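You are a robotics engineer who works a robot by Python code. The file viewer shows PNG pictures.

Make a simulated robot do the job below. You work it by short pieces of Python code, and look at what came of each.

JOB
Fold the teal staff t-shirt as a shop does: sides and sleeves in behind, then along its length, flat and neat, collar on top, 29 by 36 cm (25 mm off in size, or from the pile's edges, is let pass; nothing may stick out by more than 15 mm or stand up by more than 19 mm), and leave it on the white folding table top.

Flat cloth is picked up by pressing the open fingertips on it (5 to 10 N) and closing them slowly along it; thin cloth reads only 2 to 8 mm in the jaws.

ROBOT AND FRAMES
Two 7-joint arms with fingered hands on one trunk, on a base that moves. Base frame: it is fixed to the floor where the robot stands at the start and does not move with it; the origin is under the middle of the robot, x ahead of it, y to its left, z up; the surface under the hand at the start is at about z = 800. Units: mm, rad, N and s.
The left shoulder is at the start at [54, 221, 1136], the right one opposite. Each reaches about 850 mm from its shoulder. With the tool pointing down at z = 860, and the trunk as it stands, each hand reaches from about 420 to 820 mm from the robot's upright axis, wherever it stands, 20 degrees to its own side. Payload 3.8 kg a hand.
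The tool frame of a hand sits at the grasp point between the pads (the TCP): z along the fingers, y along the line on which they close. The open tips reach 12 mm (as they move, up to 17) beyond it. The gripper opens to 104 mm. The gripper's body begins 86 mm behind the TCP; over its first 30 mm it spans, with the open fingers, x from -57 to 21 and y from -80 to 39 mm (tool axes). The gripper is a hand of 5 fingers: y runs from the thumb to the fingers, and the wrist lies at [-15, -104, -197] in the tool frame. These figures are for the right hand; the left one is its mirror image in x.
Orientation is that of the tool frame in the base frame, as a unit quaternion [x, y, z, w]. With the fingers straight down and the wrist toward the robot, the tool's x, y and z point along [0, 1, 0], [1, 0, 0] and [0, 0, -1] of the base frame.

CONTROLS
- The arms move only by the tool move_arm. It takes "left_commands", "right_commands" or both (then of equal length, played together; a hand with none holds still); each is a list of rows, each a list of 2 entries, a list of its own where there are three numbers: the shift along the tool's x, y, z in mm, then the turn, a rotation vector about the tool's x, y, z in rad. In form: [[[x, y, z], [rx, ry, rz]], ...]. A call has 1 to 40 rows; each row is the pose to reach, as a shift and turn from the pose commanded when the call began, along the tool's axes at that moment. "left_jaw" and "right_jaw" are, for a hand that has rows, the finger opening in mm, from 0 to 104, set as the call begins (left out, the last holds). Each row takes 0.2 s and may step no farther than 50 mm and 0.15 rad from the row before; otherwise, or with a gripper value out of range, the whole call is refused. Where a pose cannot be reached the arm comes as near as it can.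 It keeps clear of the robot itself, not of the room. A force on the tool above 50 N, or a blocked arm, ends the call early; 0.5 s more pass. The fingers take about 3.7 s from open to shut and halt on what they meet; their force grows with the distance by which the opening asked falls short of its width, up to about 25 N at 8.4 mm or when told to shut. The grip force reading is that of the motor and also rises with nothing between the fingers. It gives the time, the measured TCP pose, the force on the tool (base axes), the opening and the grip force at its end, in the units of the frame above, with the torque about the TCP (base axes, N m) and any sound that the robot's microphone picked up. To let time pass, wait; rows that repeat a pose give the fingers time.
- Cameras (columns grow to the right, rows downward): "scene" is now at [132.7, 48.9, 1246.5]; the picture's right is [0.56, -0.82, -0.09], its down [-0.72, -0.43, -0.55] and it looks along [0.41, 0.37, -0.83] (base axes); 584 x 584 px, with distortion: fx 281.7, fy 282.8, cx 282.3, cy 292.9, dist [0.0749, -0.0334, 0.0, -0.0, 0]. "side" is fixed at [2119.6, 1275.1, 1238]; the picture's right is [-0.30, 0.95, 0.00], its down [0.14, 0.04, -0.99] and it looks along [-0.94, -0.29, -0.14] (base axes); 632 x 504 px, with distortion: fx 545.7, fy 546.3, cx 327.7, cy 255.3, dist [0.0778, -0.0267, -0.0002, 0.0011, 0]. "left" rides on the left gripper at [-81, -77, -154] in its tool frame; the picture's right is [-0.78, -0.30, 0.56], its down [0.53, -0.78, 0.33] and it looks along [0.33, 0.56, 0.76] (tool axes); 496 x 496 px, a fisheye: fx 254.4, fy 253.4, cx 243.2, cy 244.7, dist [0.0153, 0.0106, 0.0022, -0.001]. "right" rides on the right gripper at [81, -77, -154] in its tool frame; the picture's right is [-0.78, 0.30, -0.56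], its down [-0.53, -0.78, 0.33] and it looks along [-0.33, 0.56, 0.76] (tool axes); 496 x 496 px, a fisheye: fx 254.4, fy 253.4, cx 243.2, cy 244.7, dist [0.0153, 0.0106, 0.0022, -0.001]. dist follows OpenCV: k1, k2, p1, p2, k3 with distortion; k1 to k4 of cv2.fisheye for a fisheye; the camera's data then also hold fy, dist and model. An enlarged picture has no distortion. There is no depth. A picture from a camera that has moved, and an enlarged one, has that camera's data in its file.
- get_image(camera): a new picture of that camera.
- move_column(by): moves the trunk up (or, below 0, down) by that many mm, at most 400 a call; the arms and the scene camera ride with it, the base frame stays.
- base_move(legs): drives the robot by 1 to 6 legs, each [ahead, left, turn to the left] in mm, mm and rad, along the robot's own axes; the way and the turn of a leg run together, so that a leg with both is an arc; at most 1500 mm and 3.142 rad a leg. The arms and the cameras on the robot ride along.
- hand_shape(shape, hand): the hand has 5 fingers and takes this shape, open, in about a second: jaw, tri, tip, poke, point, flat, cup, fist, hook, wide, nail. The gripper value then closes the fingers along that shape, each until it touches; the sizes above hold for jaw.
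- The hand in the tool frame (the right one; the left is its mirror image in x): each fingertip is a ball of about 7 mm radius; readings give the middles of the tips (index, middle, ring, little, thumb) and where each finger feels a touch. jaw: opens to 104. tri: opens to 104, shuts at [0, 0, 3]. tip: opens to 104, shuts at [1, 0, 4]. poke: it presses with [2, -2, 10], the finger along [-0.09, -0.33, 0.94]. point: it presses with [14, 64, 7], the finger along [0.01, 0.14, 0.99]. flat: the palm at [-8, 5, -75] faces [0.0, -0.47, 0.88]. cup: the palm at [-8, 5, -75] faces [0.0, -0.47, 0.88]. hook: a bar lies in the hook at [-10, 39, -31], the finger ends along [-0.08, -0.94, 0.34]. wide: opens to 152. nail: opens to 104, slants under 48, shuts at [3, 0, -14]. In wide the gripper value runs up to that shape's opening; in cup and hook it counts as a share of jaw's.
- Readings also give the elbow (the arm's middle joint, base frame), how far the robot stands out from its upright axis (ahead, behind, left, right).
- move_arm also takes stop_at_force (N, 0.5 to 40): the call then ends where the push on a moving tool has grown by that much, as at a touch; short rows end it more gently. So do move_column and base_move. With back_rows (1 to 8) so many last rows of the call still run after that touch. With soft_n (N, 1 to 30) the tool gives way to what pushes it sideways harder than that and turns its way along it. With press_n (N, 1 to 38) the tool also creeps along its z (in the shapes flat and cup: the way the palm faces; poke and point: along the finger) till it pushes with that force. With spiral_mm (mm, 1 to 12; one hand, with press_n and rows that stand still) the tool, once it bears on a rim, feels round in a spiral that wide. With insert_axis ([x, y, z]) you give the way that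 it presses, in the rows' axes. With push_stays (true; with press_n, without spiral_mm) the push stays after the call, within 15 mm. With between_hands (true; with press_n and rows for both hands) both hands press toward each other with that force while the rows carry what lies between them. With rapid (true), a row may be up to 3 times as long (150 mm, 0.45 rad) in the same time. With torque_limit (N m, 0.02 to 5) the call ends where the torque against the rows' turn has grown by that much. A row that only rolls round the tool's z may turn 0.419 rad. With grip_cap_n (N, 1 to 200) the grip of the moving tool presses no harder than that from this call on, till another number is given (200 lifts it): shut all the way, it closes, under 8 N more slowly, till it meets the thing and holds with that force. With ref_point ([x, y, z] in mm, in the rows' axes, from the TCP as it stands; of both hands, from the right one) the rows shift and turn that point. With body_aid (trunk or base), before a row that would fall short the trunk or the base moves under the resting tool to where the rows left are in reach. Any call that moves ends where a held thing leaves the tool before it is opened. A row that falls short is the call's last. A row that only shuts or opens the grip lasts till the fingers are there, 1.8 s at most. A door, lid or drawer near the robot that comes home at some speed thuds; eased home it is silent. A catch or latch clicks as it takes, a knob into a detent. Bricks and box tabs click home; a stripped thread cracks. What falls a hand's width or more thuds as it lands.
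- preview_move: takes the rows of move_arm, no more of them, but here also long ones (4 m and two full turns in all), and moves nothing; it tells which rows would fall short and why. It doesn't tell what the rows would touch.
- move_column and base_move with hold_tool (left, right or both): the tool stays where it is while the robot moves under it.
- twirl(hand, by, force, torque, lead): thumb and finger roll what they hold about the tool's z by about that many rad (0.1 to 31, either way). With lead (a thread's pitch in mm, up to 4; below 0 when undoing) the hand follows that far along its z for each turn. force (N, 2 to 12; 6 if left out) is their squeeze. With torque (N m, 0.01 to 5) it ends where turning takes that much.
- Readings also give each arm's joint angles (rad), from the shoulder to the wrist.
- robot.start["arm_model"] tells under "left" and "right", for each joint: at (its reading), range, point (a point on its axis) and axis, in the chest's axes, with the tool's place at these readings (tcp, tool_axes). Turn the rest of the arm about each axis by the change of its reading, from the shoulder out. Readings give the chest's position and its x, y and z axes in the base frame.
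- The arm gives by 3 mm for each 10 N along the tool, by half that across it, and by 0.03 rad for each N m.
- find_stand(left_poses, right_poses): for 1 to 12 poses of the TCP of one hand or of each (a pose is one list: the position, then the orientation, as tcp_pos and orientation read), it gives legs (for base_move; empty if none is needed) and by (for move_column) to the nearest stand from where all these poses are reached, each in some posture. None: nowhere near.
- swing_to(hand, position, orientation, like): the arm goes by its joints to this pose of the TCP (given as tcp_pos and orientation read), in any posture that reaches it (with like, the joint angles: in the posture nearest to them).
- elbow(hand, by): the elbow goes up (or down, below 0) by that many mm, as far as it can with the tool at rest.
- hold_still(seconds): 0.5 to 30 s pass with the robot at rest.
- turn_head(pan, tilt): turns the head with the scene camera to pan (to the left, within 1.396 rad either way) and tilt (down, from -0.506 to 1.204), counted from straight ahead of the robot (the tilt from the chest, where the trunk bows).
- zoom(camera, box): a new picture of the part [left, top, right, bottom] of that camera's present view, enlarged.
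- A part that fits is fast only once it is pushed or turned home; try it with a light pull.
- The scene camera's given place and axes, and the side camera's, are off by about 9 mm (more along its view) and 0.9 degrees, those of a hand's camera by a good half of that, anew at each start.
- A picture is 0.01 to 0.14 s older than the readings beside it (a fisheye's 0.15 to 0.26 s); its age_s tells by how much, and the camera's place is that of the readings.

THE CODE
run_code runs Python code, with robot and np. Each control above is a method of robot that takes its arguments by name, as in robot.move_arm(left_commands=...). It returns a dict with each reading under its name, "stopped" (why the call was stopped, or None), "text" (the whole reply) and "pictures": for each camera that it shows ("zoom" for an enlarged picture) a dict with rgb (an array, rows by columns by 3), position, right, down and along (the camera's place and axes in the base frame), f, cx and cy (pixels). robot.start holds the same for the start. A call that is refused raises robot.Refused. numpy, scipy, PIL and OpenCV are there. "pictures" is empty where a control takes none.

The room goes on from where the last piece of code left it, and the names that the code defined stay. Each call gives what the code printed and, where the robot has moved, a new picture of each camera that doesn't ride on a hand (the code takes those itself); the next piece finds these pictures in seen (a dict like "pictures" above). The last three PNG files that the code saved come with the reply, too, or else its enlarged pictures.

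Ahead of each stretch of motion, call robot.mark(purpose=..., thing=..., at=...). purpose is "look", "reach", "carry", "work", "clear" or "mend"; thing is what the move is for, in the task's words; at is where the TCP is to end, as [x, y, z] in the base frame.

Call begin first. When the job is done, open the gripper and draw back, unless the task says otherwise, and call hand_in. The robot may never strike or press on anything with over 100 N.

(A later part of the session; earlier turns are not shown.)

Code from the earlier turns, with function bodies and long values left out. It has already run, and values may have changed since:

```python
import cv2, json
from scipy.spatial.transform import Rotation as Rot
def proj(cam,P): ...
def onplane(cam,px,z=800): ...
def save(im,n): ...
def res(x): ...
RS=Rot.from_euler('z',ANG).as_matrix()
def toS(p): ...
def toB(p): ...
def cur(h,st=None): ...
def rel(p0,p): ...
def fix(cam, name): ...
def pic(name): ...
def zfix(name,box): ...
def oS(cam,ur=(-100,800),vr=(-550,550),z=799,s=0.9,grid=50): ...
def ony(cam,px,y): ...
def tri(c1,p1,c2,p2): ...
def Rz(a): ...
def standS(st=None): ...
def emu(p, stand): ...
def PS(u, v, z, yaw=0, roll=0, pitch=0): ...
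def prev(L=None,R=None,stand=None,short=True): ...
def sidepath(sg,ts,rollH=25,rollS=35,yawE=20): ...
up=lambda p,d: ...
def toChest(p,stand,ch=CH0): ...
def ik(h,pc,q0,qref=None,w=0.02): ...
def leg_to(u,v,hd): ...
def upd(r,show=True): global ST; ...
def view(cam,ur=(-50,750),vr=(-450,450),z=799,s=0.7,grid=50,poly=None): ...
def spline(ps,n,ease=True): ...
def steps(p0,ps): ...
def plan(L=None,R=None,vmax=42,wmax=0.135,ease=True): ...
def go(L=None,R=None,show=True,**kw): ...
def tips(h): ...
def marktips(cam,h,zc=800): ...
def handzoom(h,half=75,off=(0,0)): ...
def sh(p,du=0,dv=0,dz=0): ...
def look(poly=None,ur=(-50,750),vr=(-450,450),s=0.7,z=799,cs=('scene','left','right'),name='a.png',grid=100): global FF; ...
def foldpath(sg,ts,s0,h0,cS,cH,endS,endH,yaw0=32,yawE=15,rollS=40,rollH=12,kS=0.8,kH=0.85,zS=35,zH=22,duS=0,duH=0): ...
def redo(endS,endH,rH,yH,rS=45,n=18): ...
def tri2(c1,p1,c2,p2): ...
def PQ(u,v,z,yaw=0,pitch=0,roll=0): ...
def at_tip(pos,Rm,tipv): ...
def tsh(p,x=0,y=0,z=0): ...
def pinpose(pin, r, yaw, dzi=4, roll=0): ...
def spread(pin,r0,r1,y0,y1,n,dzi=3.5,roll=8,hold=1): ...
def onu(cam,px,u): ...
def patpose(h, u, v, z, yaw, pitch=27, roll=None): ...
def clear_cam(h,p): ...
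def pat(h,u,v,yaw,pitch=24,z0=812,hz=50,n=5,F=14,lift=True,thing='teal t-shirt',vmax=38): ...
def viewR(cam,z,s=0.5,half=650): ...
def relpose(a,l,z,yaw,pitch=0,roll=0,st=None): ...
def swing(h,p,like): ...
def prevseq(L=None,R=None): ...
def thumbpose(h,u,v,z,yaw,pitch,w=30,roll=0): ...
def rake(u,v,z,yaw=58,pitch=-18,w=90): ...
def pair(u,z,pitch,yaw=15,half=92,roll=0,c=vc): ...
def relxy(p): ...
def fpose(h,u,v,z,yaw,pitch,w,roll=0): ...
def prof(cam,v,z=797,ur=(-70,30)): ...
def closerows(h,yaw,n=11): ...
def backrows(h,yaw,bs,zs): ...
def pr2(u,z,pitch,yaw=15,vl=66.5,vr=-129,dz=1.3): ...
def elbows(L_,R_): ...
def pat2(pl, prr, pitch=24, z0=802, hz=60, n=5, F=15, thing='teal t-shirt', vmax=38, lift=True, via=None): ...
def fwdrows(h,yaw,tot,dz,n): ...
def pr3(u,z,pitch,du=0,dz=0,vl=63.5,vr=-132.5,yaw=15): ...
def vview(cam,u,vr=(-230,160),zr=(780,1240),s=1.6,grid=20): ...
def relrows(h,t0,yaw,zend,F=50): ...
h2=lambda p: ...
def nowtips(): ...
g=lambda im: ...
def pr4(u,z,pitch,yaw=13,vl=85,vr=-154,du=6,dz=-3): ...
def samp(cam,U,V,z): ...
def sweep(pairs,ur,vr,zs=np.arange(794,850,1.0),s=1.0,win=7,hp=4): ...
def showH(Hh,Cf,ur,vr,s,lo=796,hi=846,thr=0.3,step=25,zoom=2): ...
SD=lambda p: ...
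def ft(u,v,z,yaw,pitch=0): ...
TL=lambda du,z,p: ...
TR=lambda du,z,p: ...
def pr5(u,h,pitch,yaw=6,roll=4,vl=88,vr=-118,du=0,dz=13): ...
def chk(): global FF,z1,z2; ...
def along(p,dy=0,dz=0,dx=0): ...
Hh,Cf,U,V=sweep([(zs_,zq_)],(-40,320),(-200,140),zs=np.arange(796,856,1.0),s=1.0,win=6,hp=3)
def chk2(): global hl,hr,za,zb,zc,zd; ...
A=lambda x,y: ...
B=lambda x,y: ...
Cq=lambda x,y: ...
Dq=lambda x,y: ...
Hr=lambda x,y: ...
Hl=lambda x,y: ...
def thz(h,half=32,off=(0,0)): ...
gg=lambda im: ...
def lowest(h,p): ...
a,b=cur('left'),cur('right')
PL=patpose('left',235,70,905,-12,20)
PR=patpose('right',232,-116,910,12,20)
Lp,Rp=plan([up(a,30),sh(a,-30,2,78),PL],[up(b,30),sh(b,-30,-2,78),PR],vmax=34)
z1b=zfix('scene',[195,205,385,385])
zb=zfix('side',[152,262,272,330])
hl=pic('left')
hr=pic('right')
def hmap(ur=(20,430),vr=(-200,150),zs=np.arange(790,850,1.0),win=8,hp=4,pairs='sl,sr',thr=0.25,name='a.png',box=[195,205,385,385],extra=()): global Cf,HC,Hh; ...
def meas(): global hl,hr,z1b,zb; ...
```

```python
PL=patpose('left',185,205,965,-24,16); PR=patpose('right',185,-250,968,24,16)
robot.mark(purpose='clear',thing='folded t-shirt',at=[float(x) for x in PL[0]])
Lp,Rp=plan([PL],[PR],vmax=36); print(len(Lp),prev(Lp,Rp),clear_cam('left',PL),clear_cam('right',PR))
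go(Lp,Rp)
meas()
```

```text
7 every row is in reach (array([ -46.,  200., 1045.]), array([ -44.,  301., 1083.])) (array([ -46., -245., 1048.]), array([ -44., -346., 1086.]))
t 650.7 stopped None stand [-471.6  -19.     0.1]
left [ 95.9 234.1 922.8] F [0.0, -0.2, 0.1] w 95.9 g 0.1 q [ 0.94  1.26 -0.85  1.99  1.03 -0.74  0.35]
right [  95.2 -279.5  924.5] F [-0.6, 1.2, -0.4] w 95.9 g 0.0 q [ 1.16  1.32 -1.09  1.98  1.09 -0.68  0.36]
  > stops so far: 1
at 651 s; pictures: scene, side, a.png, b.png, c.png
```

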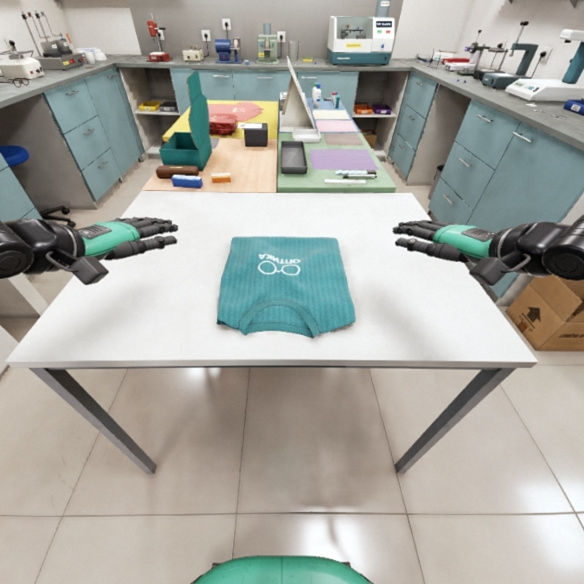

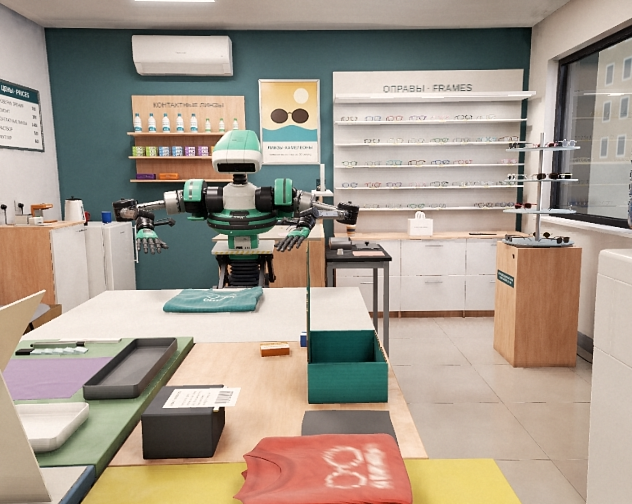

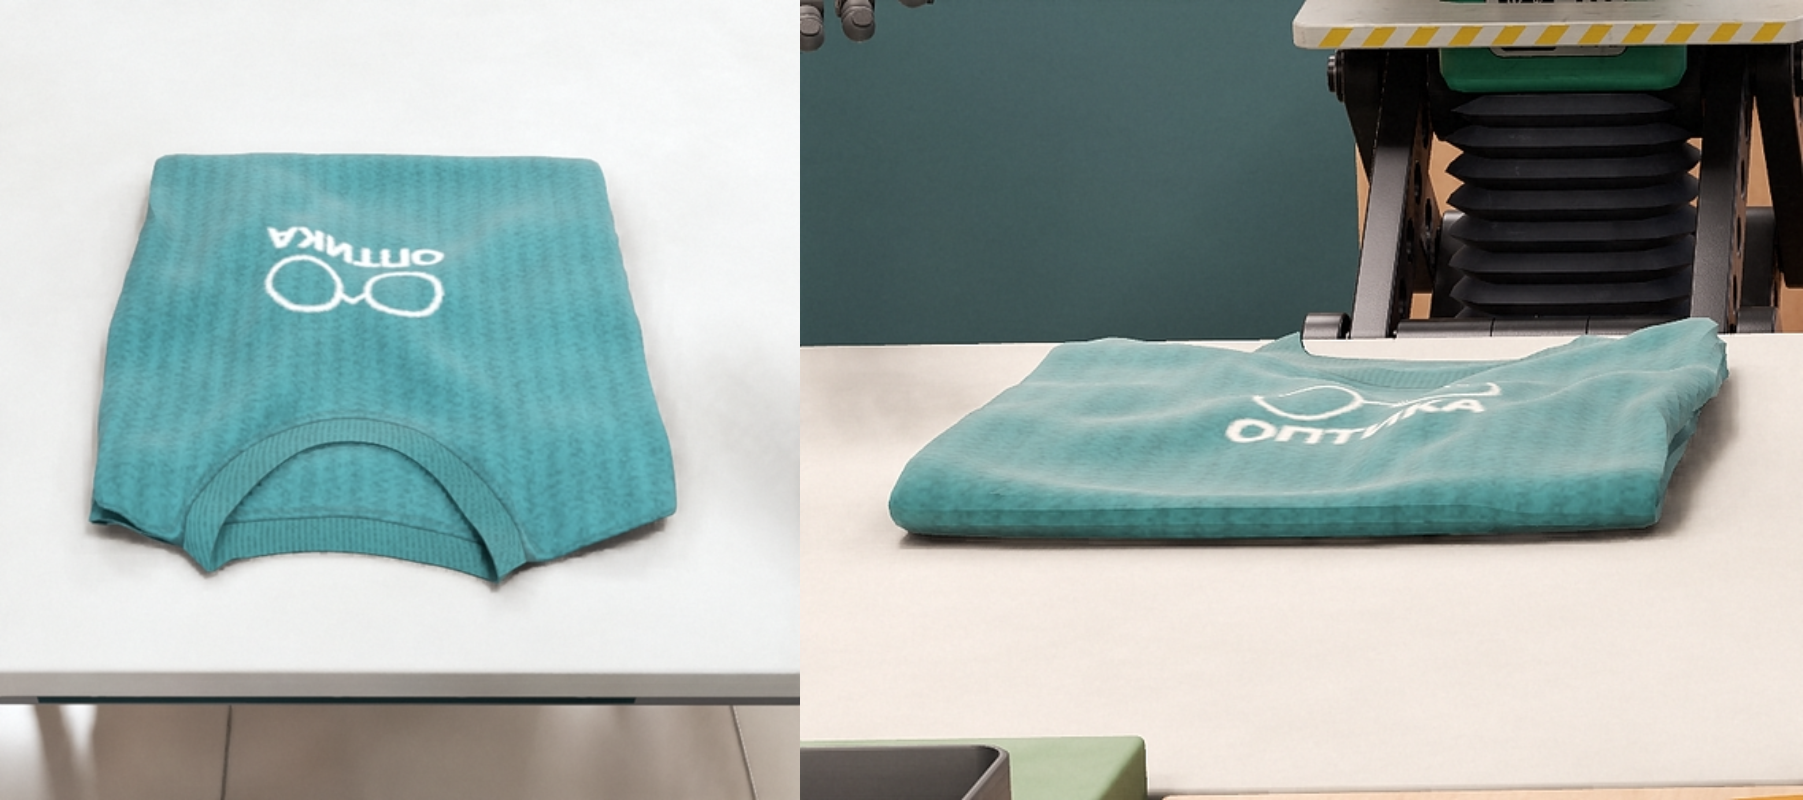

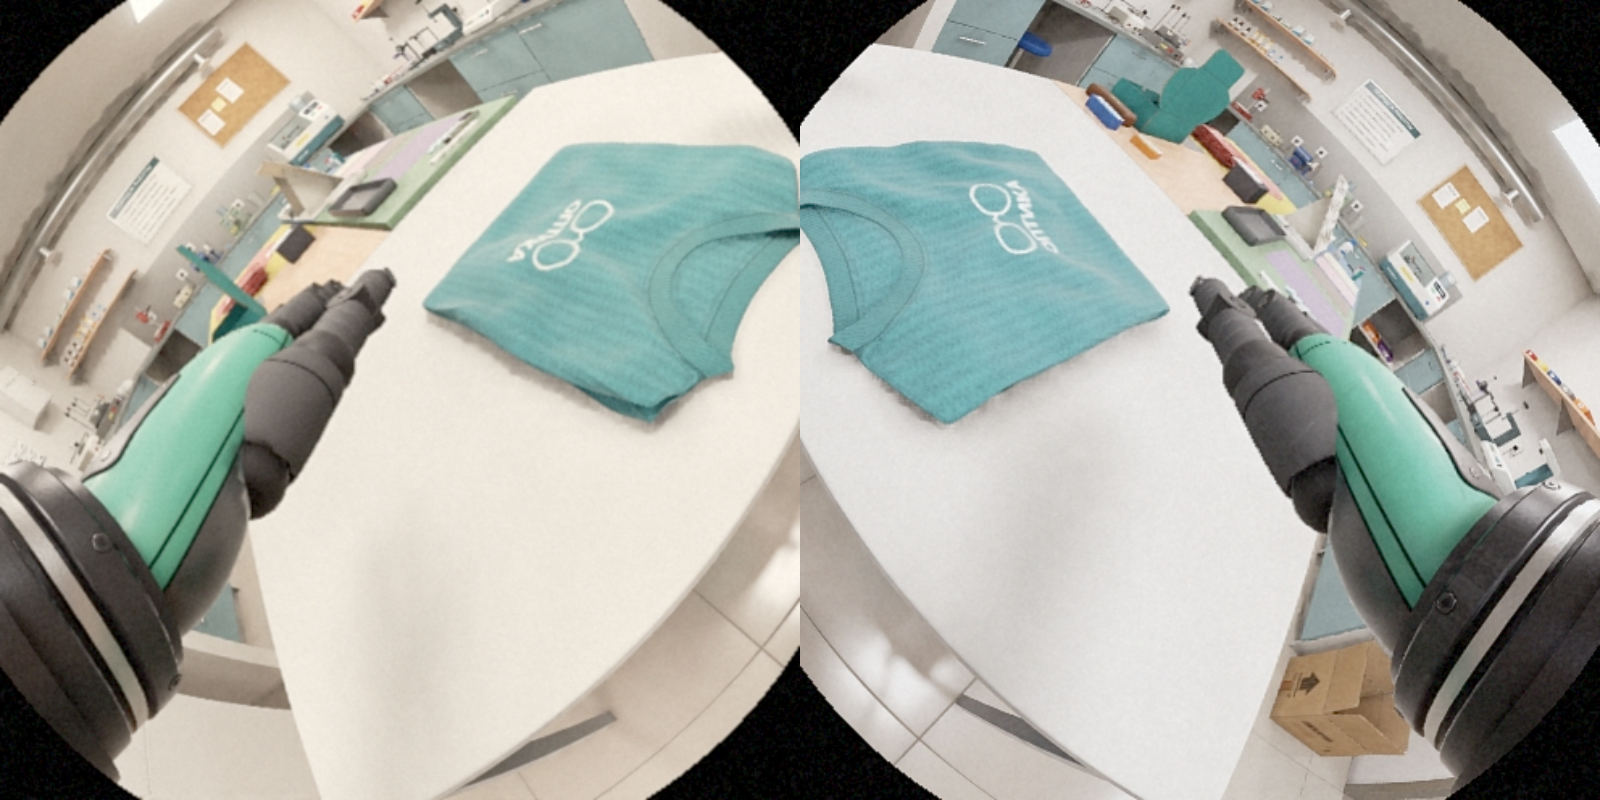

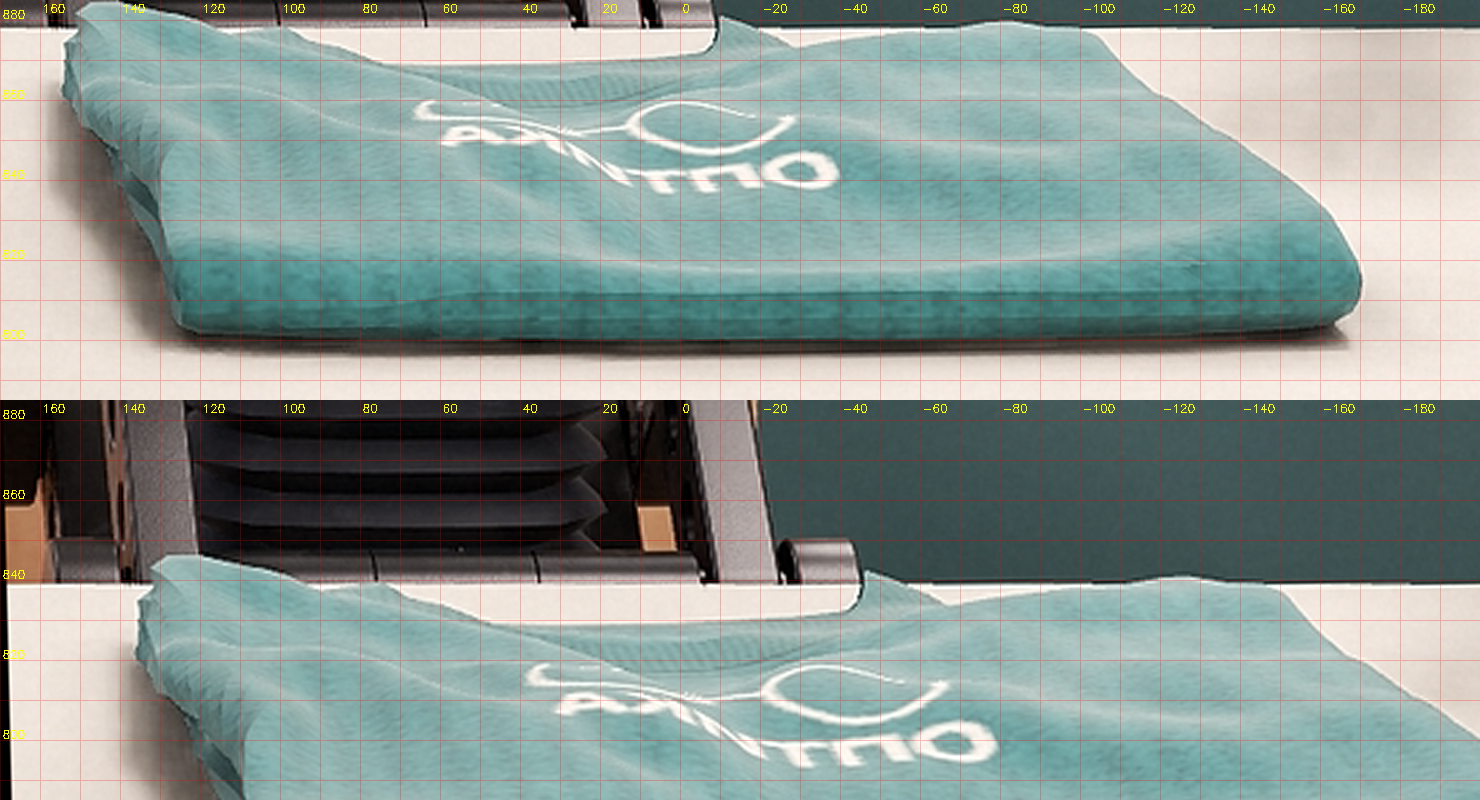

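```python
def allz():
    return {'s':zfix('scene',[208,212,364,362]),'l':zfix('left',[250,45,496,291]),'r':zfix('right',[0,55,246,301]),'d':zfix('side',[158,270,270,325])}
CZ=allz()
ur=(20,430); vr=(-200,150)
save(np.hstack([view(CZ[k],ur,vr,818,2.4,20) for k in 'sl']),'a.png')
save(np.hstack([view(CZ[k],ur,vr,818,2.4,20) for k in 'rd']),'b.png')
```

```text
at 651 s; pictures: a.png, b.png
```

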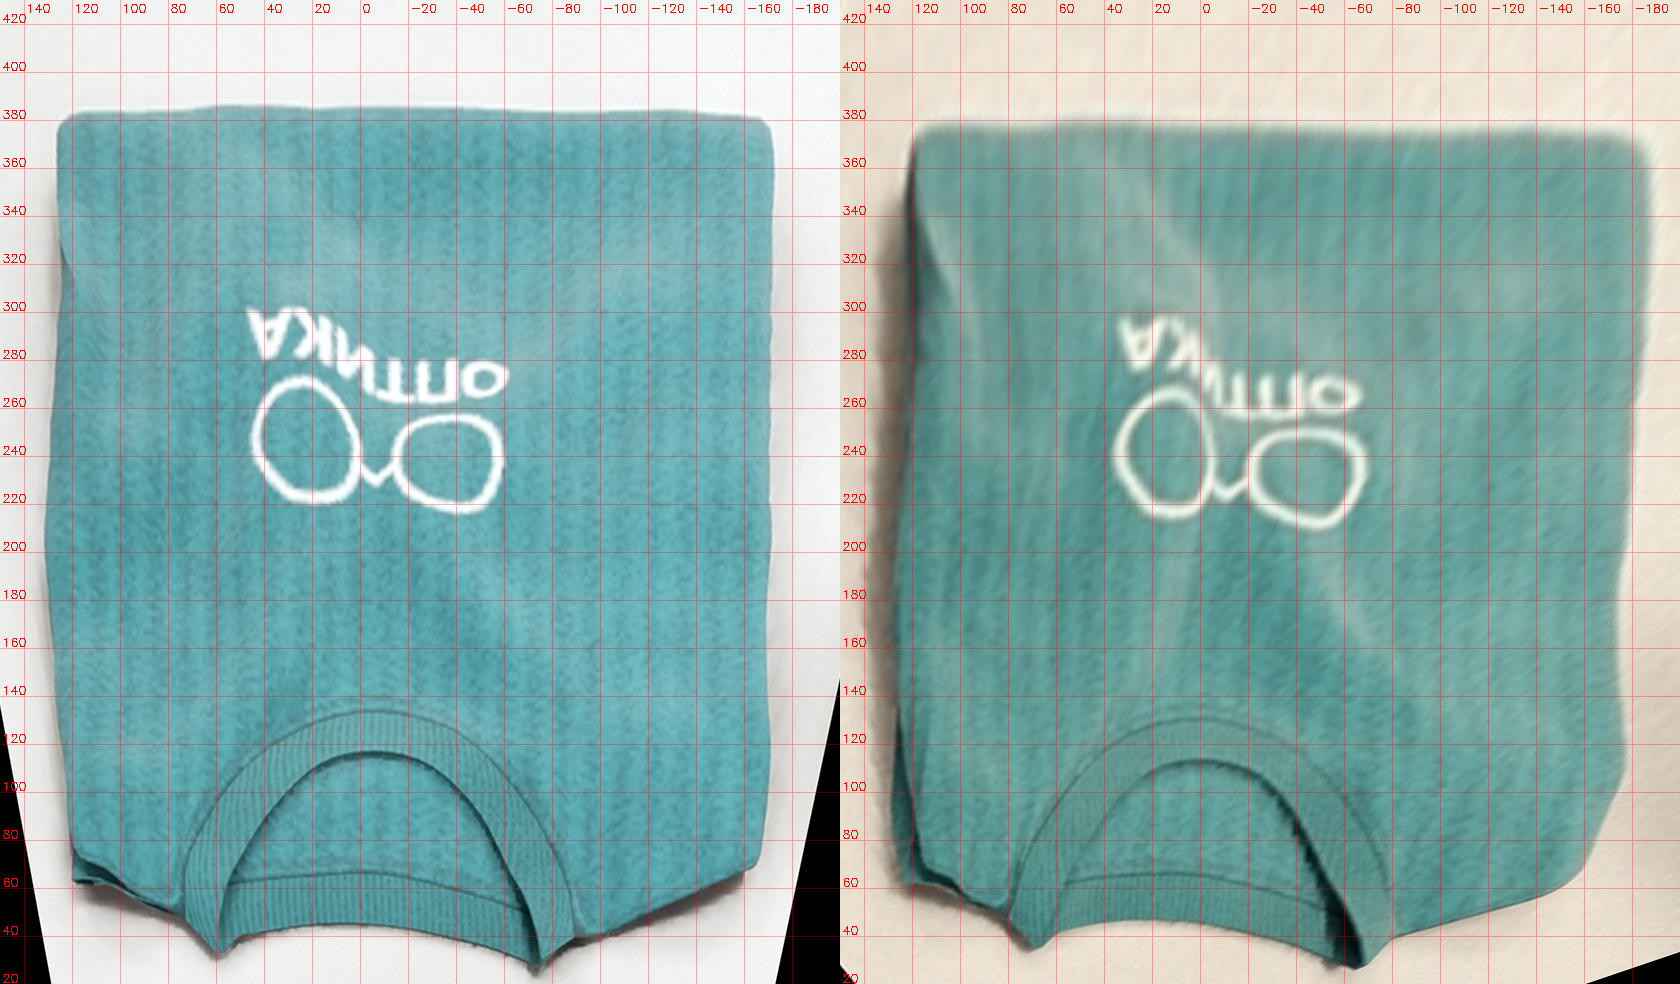

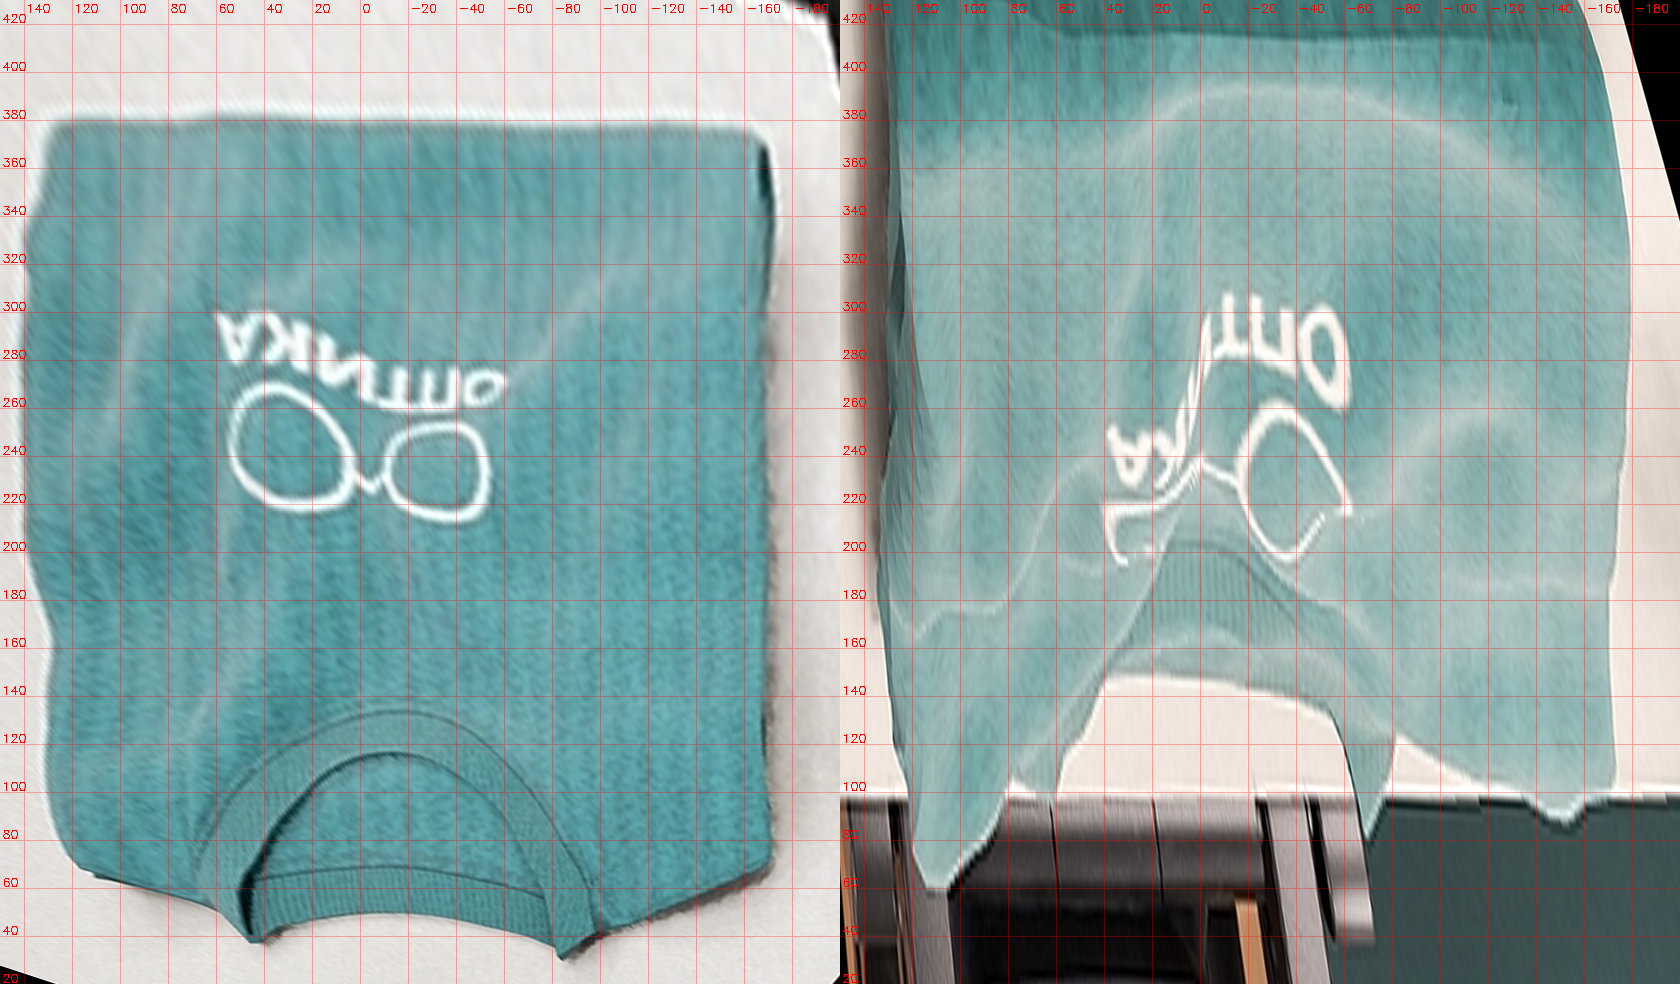

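```python
from scipy.optimize import least_squares
def o2px(k,x,y,z=818,ur=(20,430),vr=(-200,150),s=2.4):
    return proj(CZ[k],toB([ur[1]-y/s,vr[1]-x/s,z]))
FE={'A':{'s':(248,309),'l':(1119-840,319),'r':(215,313),'d':(1110-840,428)},
 'Atop':{'s':(268,358),'l':(1139-840,365),'r':(237,361),'d':(1130-840,485)},
 'bridge':{'s':(377,481),'l':(1228-840,495),'r':(372,486)},
 'Ocen':{'s':(485,378),'l':(1338-840,396),'r':(483,387),'d':(1323-840,358)},
 'Pl':{'s':(437,398),'l':(1291-840,413),'r':(437,407),'d':(1262-840,365)},
 'Ltip':{'s':(218,957),'l':(1040-840,949),'r':(253,943)},
 'Rtip':{'s':(540,966),'l':(1358-840,968),'r':(563,959),'d':(1367-840,840)},
 'Rj':{'s':(577,940),'l':(1393-840,938),'r':(595,935)},
 'Lj':{'s':(183,912),'l':(1008-840,917),'r':(222,914)},
 'Lin':{'s':(230,887),'l':(1066-840,886)},
 'Lflap':{'s':(76,884),'l':(905-840,884)}}
obs=[(i,k,o2px(k,*p)) for i,(n,dd_) in enumerate(FE.items()) for k,p in dd_.items()]
keys='slrd'
def adj(c,x):
    c=dict(c); c.pop('_g',None); Rc=Rot.from_rotvec(x[:3])
    for k in ('right','down','along'): c[k]=Rc.apply(np.array(c[k],float))
    c['position']=np.array(c['position'])+x[3:6]; return c
def res(x):
    cams={k:adj(CZ[k],x[6*j:6*j+6]) for j,k in enumerate(keys)}; P=x[24:].reshape(-1,3); r=[]
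    for i,k,p in obs:
        c=cams[k]; dist=np.linalg.norm(P[i]-c['position']); r+=list((proj(c,P[i])-p)*dist/c['f']/0.8)
    for j,k in enumerate(keys):
        r+=list(x[6*j:6*j+3]/{'s':0.004,'l':0.008,'r':0.008,'d':0.0008}[k])+list(x[6*j+3:6*j+6]/{'s':2,'l':2.5,'r':2.5,'d':1}[k])
    return np.array(r)
P0_=np.array([onplane(CZ['s'],o2px('s',*dd_['s']),815) for dd_ in FE.values()])
sol=least_squares(res,np.r_[np.zeros(24),P0_.ravel()],x_scale=np.r_[np.tile([1e-3]*3+[1]*3,4),np.ones(P0_.size)],loss='soft_l1')
x=sol.x; print(np.round(np.sqrt(np.mean(sol.fun**2)),2)); print(x[:24].reshape(4,6).round(4))
for n,P in zip(FE,x[24:].reshape(-1,3)): print(n,toS(P).round(1))
CA={k:adj(CZ[k],x[6*j:6*j+6]) for j,k in enumerate(keys)}; XB=x[:24].copy()
Hh,Cf,U,V=sweep([(CA['s'],CA['l']),(CA['s'],CA['r']),(CA['l'],CA['r'])],ur,vr,zs=np.arange(792,846,0.5),s=1.0,win=7,hp=3.5)
save(showH(Hh,Cf,ur,vr,1.0,796,840,0.15,20,3),'a.png')
```

```text
1.15
[[-0.    0.01 -0.    0.51 -0.45 -1.12]
 [ 0.    0.01  0.01  0.2   0.51  0.19]
 [-0.    0.01 -0.   -0.42 -0.7   0.04]
 [-0.    0.   -0.   -0.09  0.14  0.21]]
A [282.8  43.9 825.5]
Atop [263.9  35.7 825.7]
bridge [224.3  -8.5 816.6]
Ocen [266.4 -53.9 815.8]
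Pl [259.  -34.  815.3]
Ltip [ 40.1  59.8 803. ]
Rtip [ 31.9 -78.1 805.8]
Rj [ 44.2 -92.4 805.6]
Lj [ 53.6  74.2 803. ]
Lin [ 64.1  53.4 809.9]
Lflap [ 67.8 120.1 804.2]
at 651 s; pictures: a.png
```

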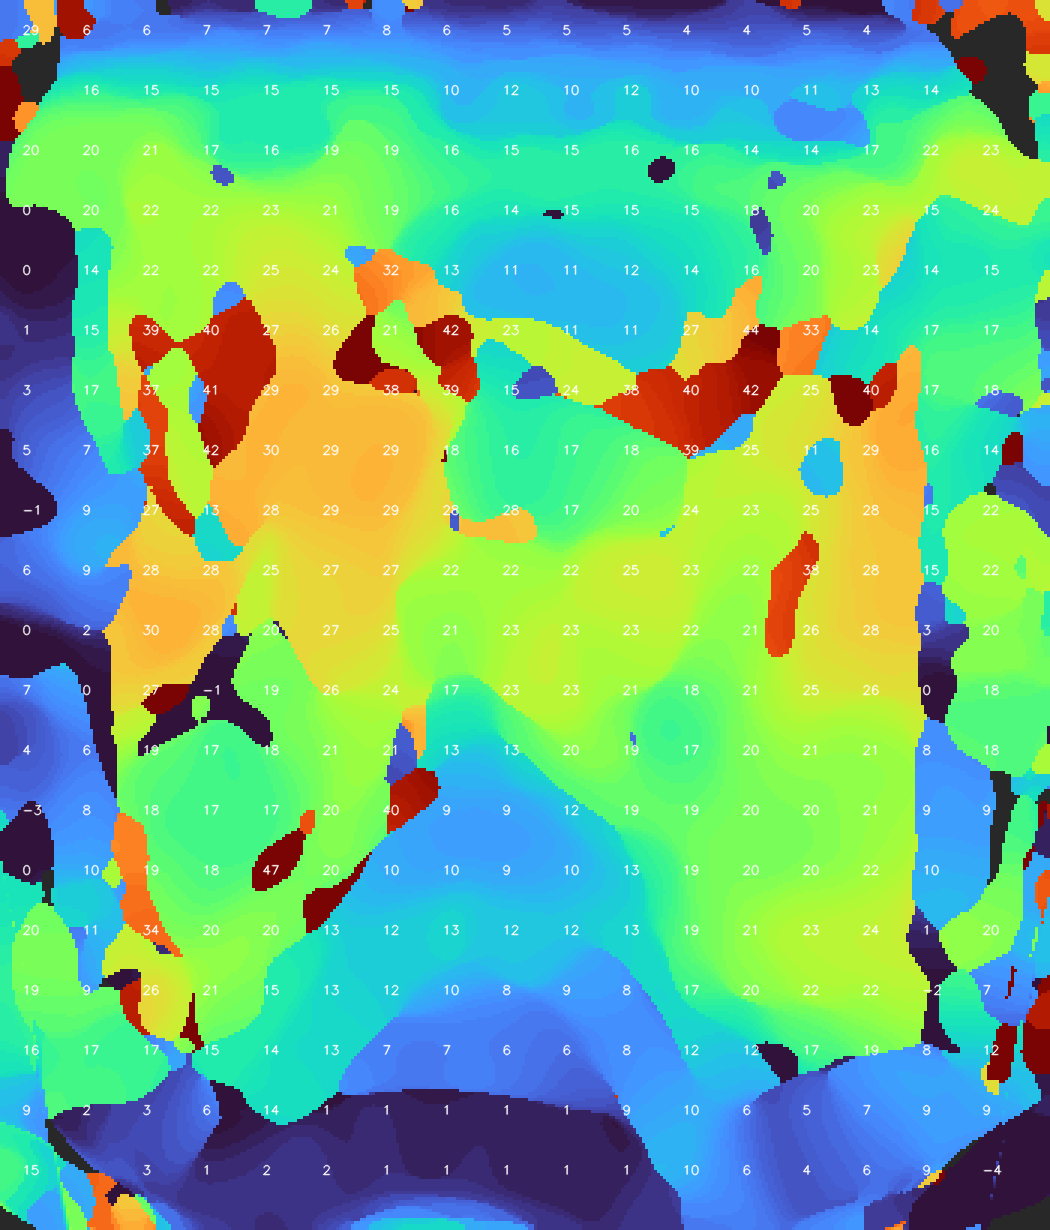

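```python
def sil(c,z,ur=(0,470),vr=(-230,180),s=2.0):
    im=view(c,ur,vr,z,s,10000).astype(float)
    m=((im[...,1]-im[...,0])>18)&(im[...,2]-im[...,0]>10)
    return cv2.morphologyEx(m.astype(np.uint8),cv2.MORPH_CLOSE,np.ones((25,25),np.uint8))>0
def hull(CA,zs=np.arange(797,832,2)):
    M=[]
    for z in zs:
        m=np.ones((940,820),bool)
        for k in 'slrd':
            c=CA[k]; u=np.arange(470,0,-0.5); v=np.arange(180,-230,-0.5); V,U=np.meshgrid(v,u)
            q=proj(c,np.stack([U,V,np.full_like(U,z)],-1)@RS.T+toB([0,0,0])).astype(np.float32)
            if '_m' not in c:
                im=cv2.GaussianBlur(c['rgb'].astype(np.float32),(0,0),0.8)
                mm=((im[...,1]-im[...,0])/(im[...,1]+8)>0.14).astype(np.uint8)
                n,lab,st,_=cv2.connectedComponentsWithStats(mm); p=proj(c,toB([180,-20,810])).astype(int); mm=(lab==lab[p[1],p[0]]).astype(np.uint8)
                cs,_=cv2.findContours(mm,cv2.RETR_EXTERNAL,cv2.CHAIN_APPROX_NONE); cv2.drawContours(mm,cs,-1,1,-1); c['_m']=mm.astype(np.float32)
            m&=cv2.remap(c['_m'],q[...,0],q[...,1],cv2.INTER_LINEAR,borderValue=1)>0.5
        M.append(m)
    return zs,np.array(M)
zs_,M=hull(CA)
for z,m in zip(zs_,M):
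    col=m[:,300:520]; r_=np.where(m.any(1))[0]; c_=np.where(m.any(0))[0]
    print(z,'u',470-r_.max()/2,470-r_.min()/2,'v',180-c_.max()/2,180-c_.min()/2,'far at v=100,-20,-140',[470-np.where(m[:,int((180-v)*2)])[0].min()/2 for v in (100,-20,-140)])
save(view(CA['d'],(330,450),(-200,150),796,3,10),'a.png')
```

```text
797 u 0.5 408.0 v -229.5 180.0 far at v=100,-20,-140 [np.float64(405.0), np.float64(406.5), np.float64(403.0)]
799 u 0.5 404.5 v -229.5 180.0 far at v=100,-20,-140 [np.float64(402.0), np.float64(402.0), np.float64(399.0)]
801 u 0.5 401.5 v -229.5 180.0 far at v=100,-20,-140 [np.float64(398.5), np.float64(400.0), np.float64(396.5)]
803 u 0.5 398.0 v -229.5 180.0 far at v=100,-20,-140 [np.float64(394.0), np.float64(397.0), np.float64(394.0)]
805 u 0.5 395.0 v -229.5 180.0 far at v=100,-20,-140 [np.float64(393.0), np.float64(393.0), np.float64(391.5)]
807 u 0.5 391.0 v -229.5 180.0 far at v=100,-20,-140 [np.float64(389.0), np.float64(389.0), np.float64(388.0)]
809 u 0.5 388.0 v -172.5 180.0 far at v=100,-20,-140 [np.float64(385.0), np.float64(384.5), np.float64(383.5)]
811 u 0.5 384.5 v -173.5 180.0 far at v=100,-20,-140 [np.float64(380.5), np.float64(381.5), np.float64(379.5)]
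813 u 0.5 381.0 v -173.5 180.0 far at v=100,-20,-140 [np.float64(379.5), np.float64(378.0), np.float64(377.0)]
815 u 0.5 377.0 v -173.5 180.0 far at v=100,-20,-140 [np.float64(376.0), np.float64(373.5), np.float64(373.5)]
817 u 0.5 373.0 v -172.5 180.0 far at v=100,-20,-140 [np.float64(371.5), np.float64(369.5), np.float64(369.0)]
819 u 0.5 370.0 v -172.0 180.0 far at v=100,-20,-140 [np.float64(367.5), np.float64(366.5), np.float64(365.5)]
821 u 0.5 366.5 v -170.5 180.0 far at v=100,-20,-140 [np.float64(364.5), np.float64(364.5), np.float64(361.5)]
823 u 0.5 362.5 v -168.0 180.0 far at v=100,-20,-140 [np.float64(361.0), np.float64(361.0), np.float64(357.0)]
825 u 0.5 358.5 v -165.0 180.0 far at v=100,-20,-140 [np.float64(357.0), np.float64(357.0), np.float64(352.5)]
827 u 0.5 354.5 v -161.5 180.0 far at v=100,-20,-140 [np.float64(353.0), np.float64(353.0), np.float64(348.5)]
829 u 0.5 350.5 v -158.0 180.0 far at v=100,-20,-140 [np.float64(346.0), np.float64(348.5), np.float64(347.0)]
831 u 0.5 347.0 v -155.0 180.0 far at v=100,-20,-140 [np.float64(339.0), np.float64(344.5), np.float64(343.0)]
at 651 s; pictures: a.png
```

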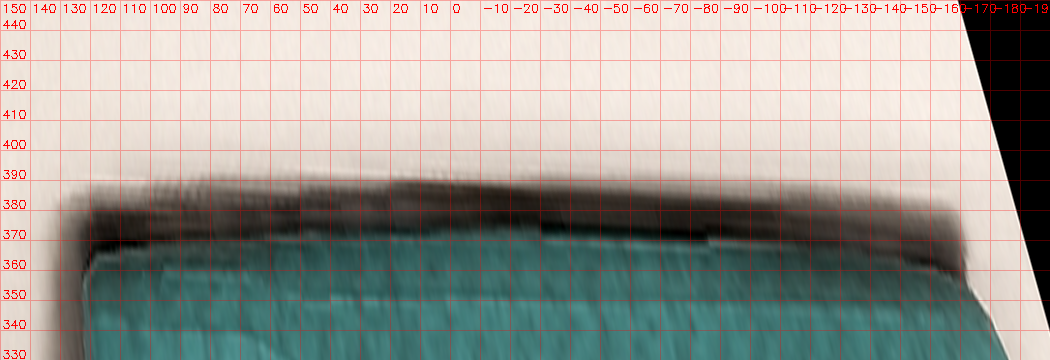

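```python
r1=zfix('side',[215,410,435,504]); r2=zfix('scene',[195,100,275,150]); 
c=pic('right'); q=proj(c,toB([1450,230,830])); print(q)
r3=zfix('right',[int(q[0]-35),int(q[1]-35),int(q[0]+35),int(q[1]+35)])
c=pic('left'); q=proj(c,toB([1450,230,830])); print(q)
r4=zfix('left',[int(q[0]-35),int(q[1]-35),int(q[0]+35),int(q[1]+35)])
save(cv2.resize(r1['rgb'],None,fx=2,fy=2,interpolation=cv2.INTER_CUBIC),'a.png')
save(cv2.resize(r2['rgb'],None,fx=2,fy=2,interpolation=cv2.INTER_CUBIC),'b.png')
save(np.hstack([cv2.resize(r3['rgb'],(800,800)),cv2.resize(r4['rgb'],(800,800))]),'c.png')
```

```text
[272.89 104.18]
[160.86 168.23]
at 651 s; pictures: a.png, b.png, c.png
```

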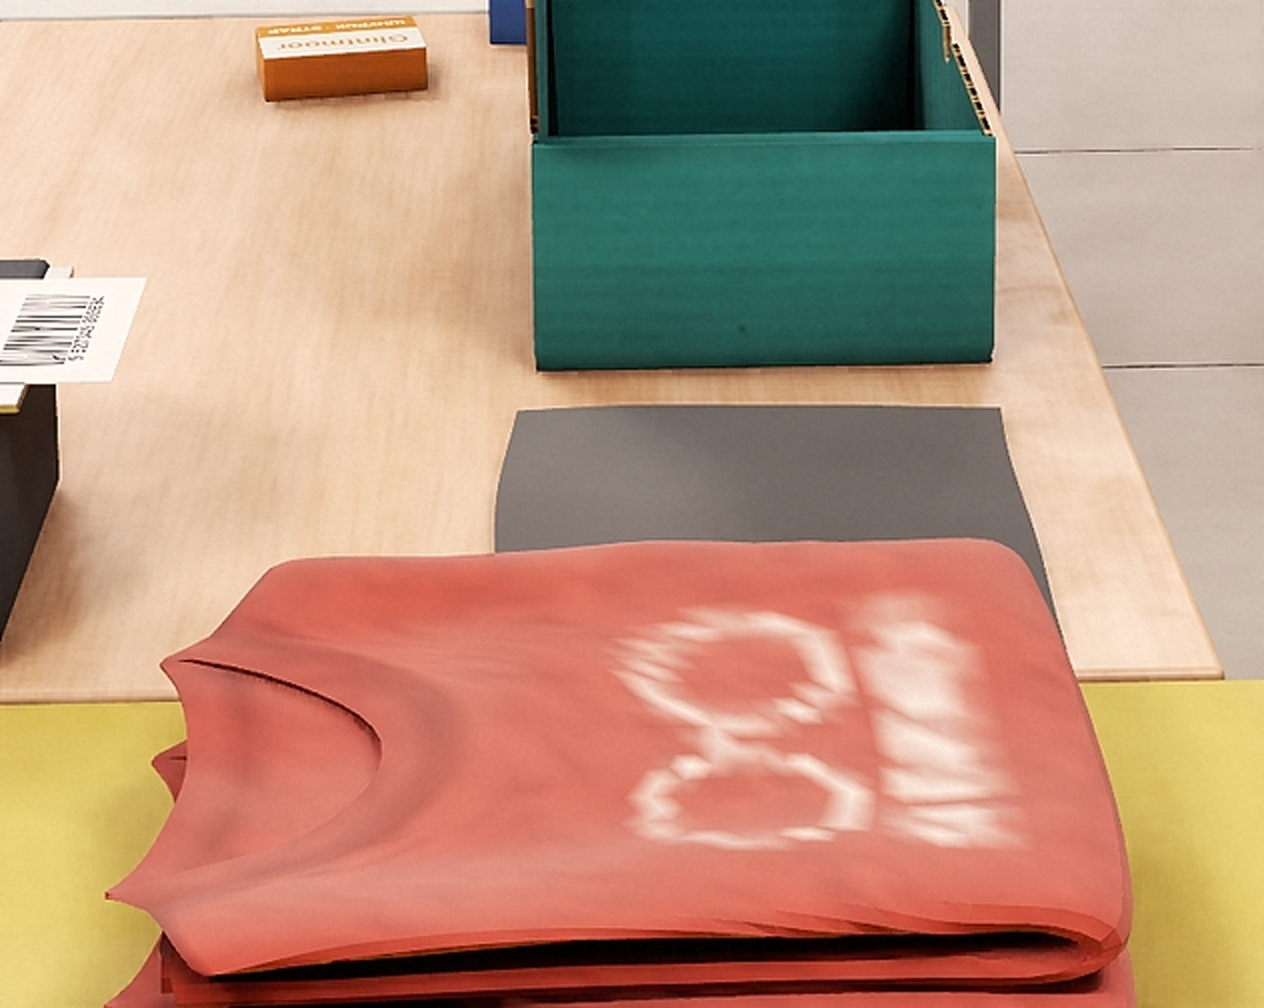

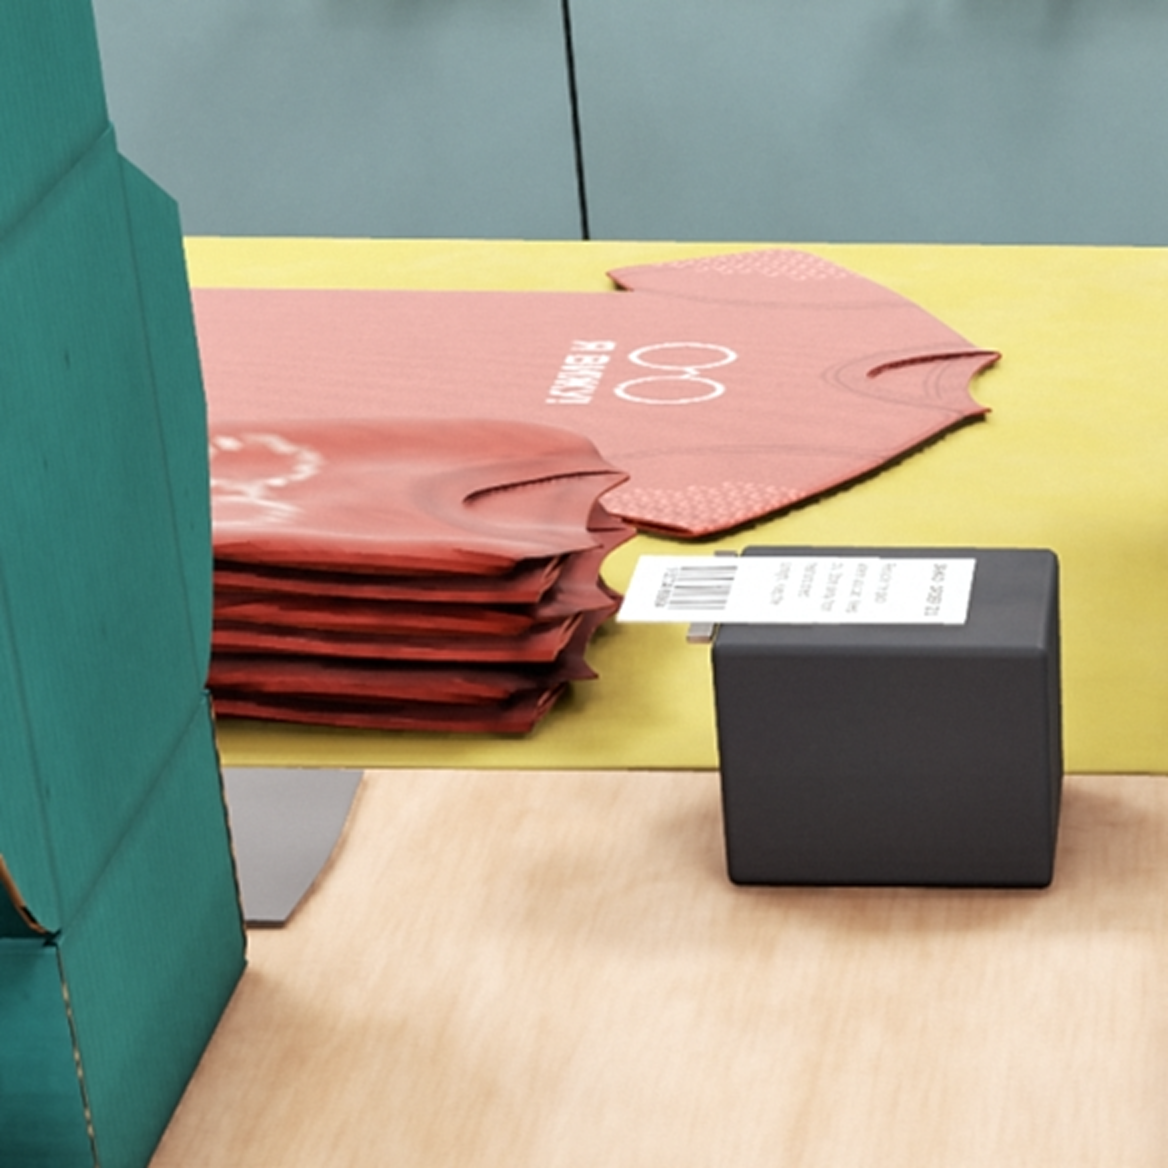

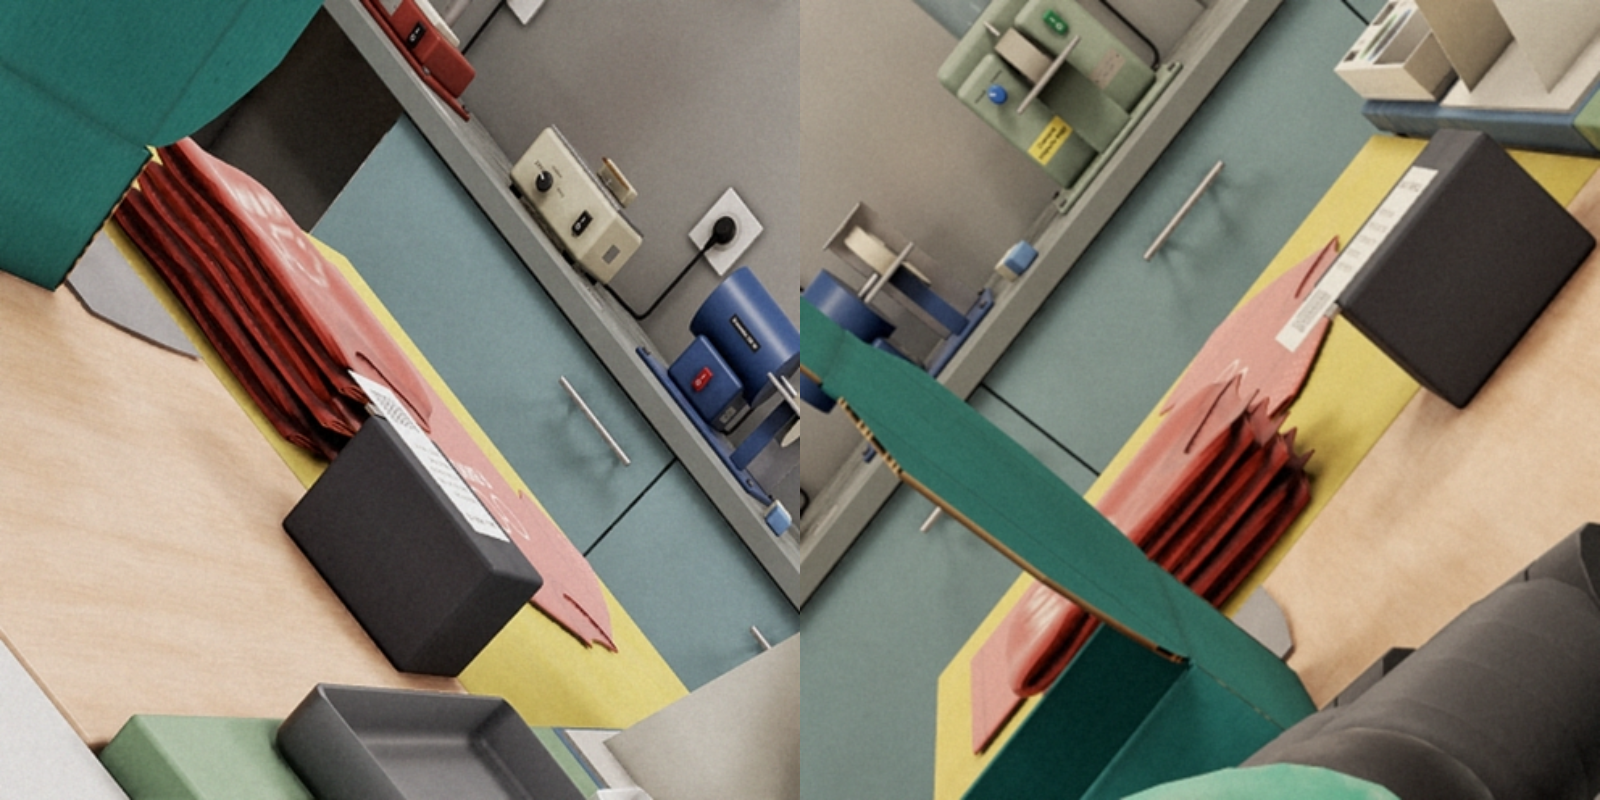

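```python
h2=lambda x,y:np.array([x/2,y/2]); s4=lambda x,y:np.array([x-800,y])*496/800
tn=tri2(r1,h2(162,662),r2,h2(598,543)); tf=tri2(r1,h2(106,895),r2,h2(628,473)); print('tips',tn,tf)
zt=(tn[0][2]+tf[0][2])/2
for z in (zt,zt-8):
    print('z',z,'fold',[toS(onplane(r1,h2(*p),z)).round() for p in ((1040,590),(1100,760),(1130,900))],'corners',[toS(onplane(r1,h2(*p),z)).round() for p in ((278,565),(208,975))])
print('hem corner of top shirt',[toS(onplane(r1,h2(175,1003),z)).round() for z in (zt-15,zt-25)])
for z in (800,):
    print('flat tips',[toS(onplane(r2,h2(*p),z)).round() for p in ((1000,353),(990,411))],'flat text',[toS(onplane(r2,h2(*p),z)).round() for p in ((548,400),(572,342))])
    print('flat tips l',[toS(onplane(r4,s4(*p),z)).round() for p in ((1337,237),)],'hem l',[toS(onplane(r4,s4(*p),z)).round() for p in ((975,752),(972,655))])
print('text bottom on pile',toS(onplane(r1,h2(1005,740),zt+4)).round())
print(tri2(r2,h2(1000,353),r3,np.array([615,650])*496/800),tri2(r2,h2(1000,353),r4,s4(1337,237)))
c=pic('scene'); r5=zfix('scene',[140,100,280,170]); save(cv2.resize(r5['rgb'],None,fx=2,fy=2),'a.png')
```

```text
tips (array([1409.7,  222.4,  849. ]), np.float64(4.5)) (array([1508.6,  222.5,  848.7]), np.float64(3.6))
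z 848.85 fold [array([1382.,  440.,  849.]), array([1464.,  442.,  849.]), array([1519.,  439.,  849.])] corners [array([1360.,  244.,  849.]), array([1538.,  246.,  849.])]
z 840.85 fold [array([1366.,  442.,  841.]), array([1450.,  444.,  841.]), array([1506.,  441.,  841.])] corners [array([1344.,  242.,  841.]), array([1526.,  244.,  841.])]
hem corner of top shirt [array([1525.,  237.,  834.]), array([1510.,  235.,  824.])]
flat tips [array([1938.,  103.,  800.]), array([1831.,  103.,  800.])] flat text [array([1842.,  300.,  800.]), array([1950.,  302.,  800.])]
flat tips l [array([1913.,   78.,  800.])] hem l [array([1712.,  521.,  800.]), array([2046.,  518.,  800.])]
text bottom on pile [1461.  420.  853.]
(array([1879.7,  102. ,  809.5]), np.float64(6.2)) (array([1797.3,   91. ,  821.9]), np.float64(18.0))
at 651 s; pictures: a.png
```

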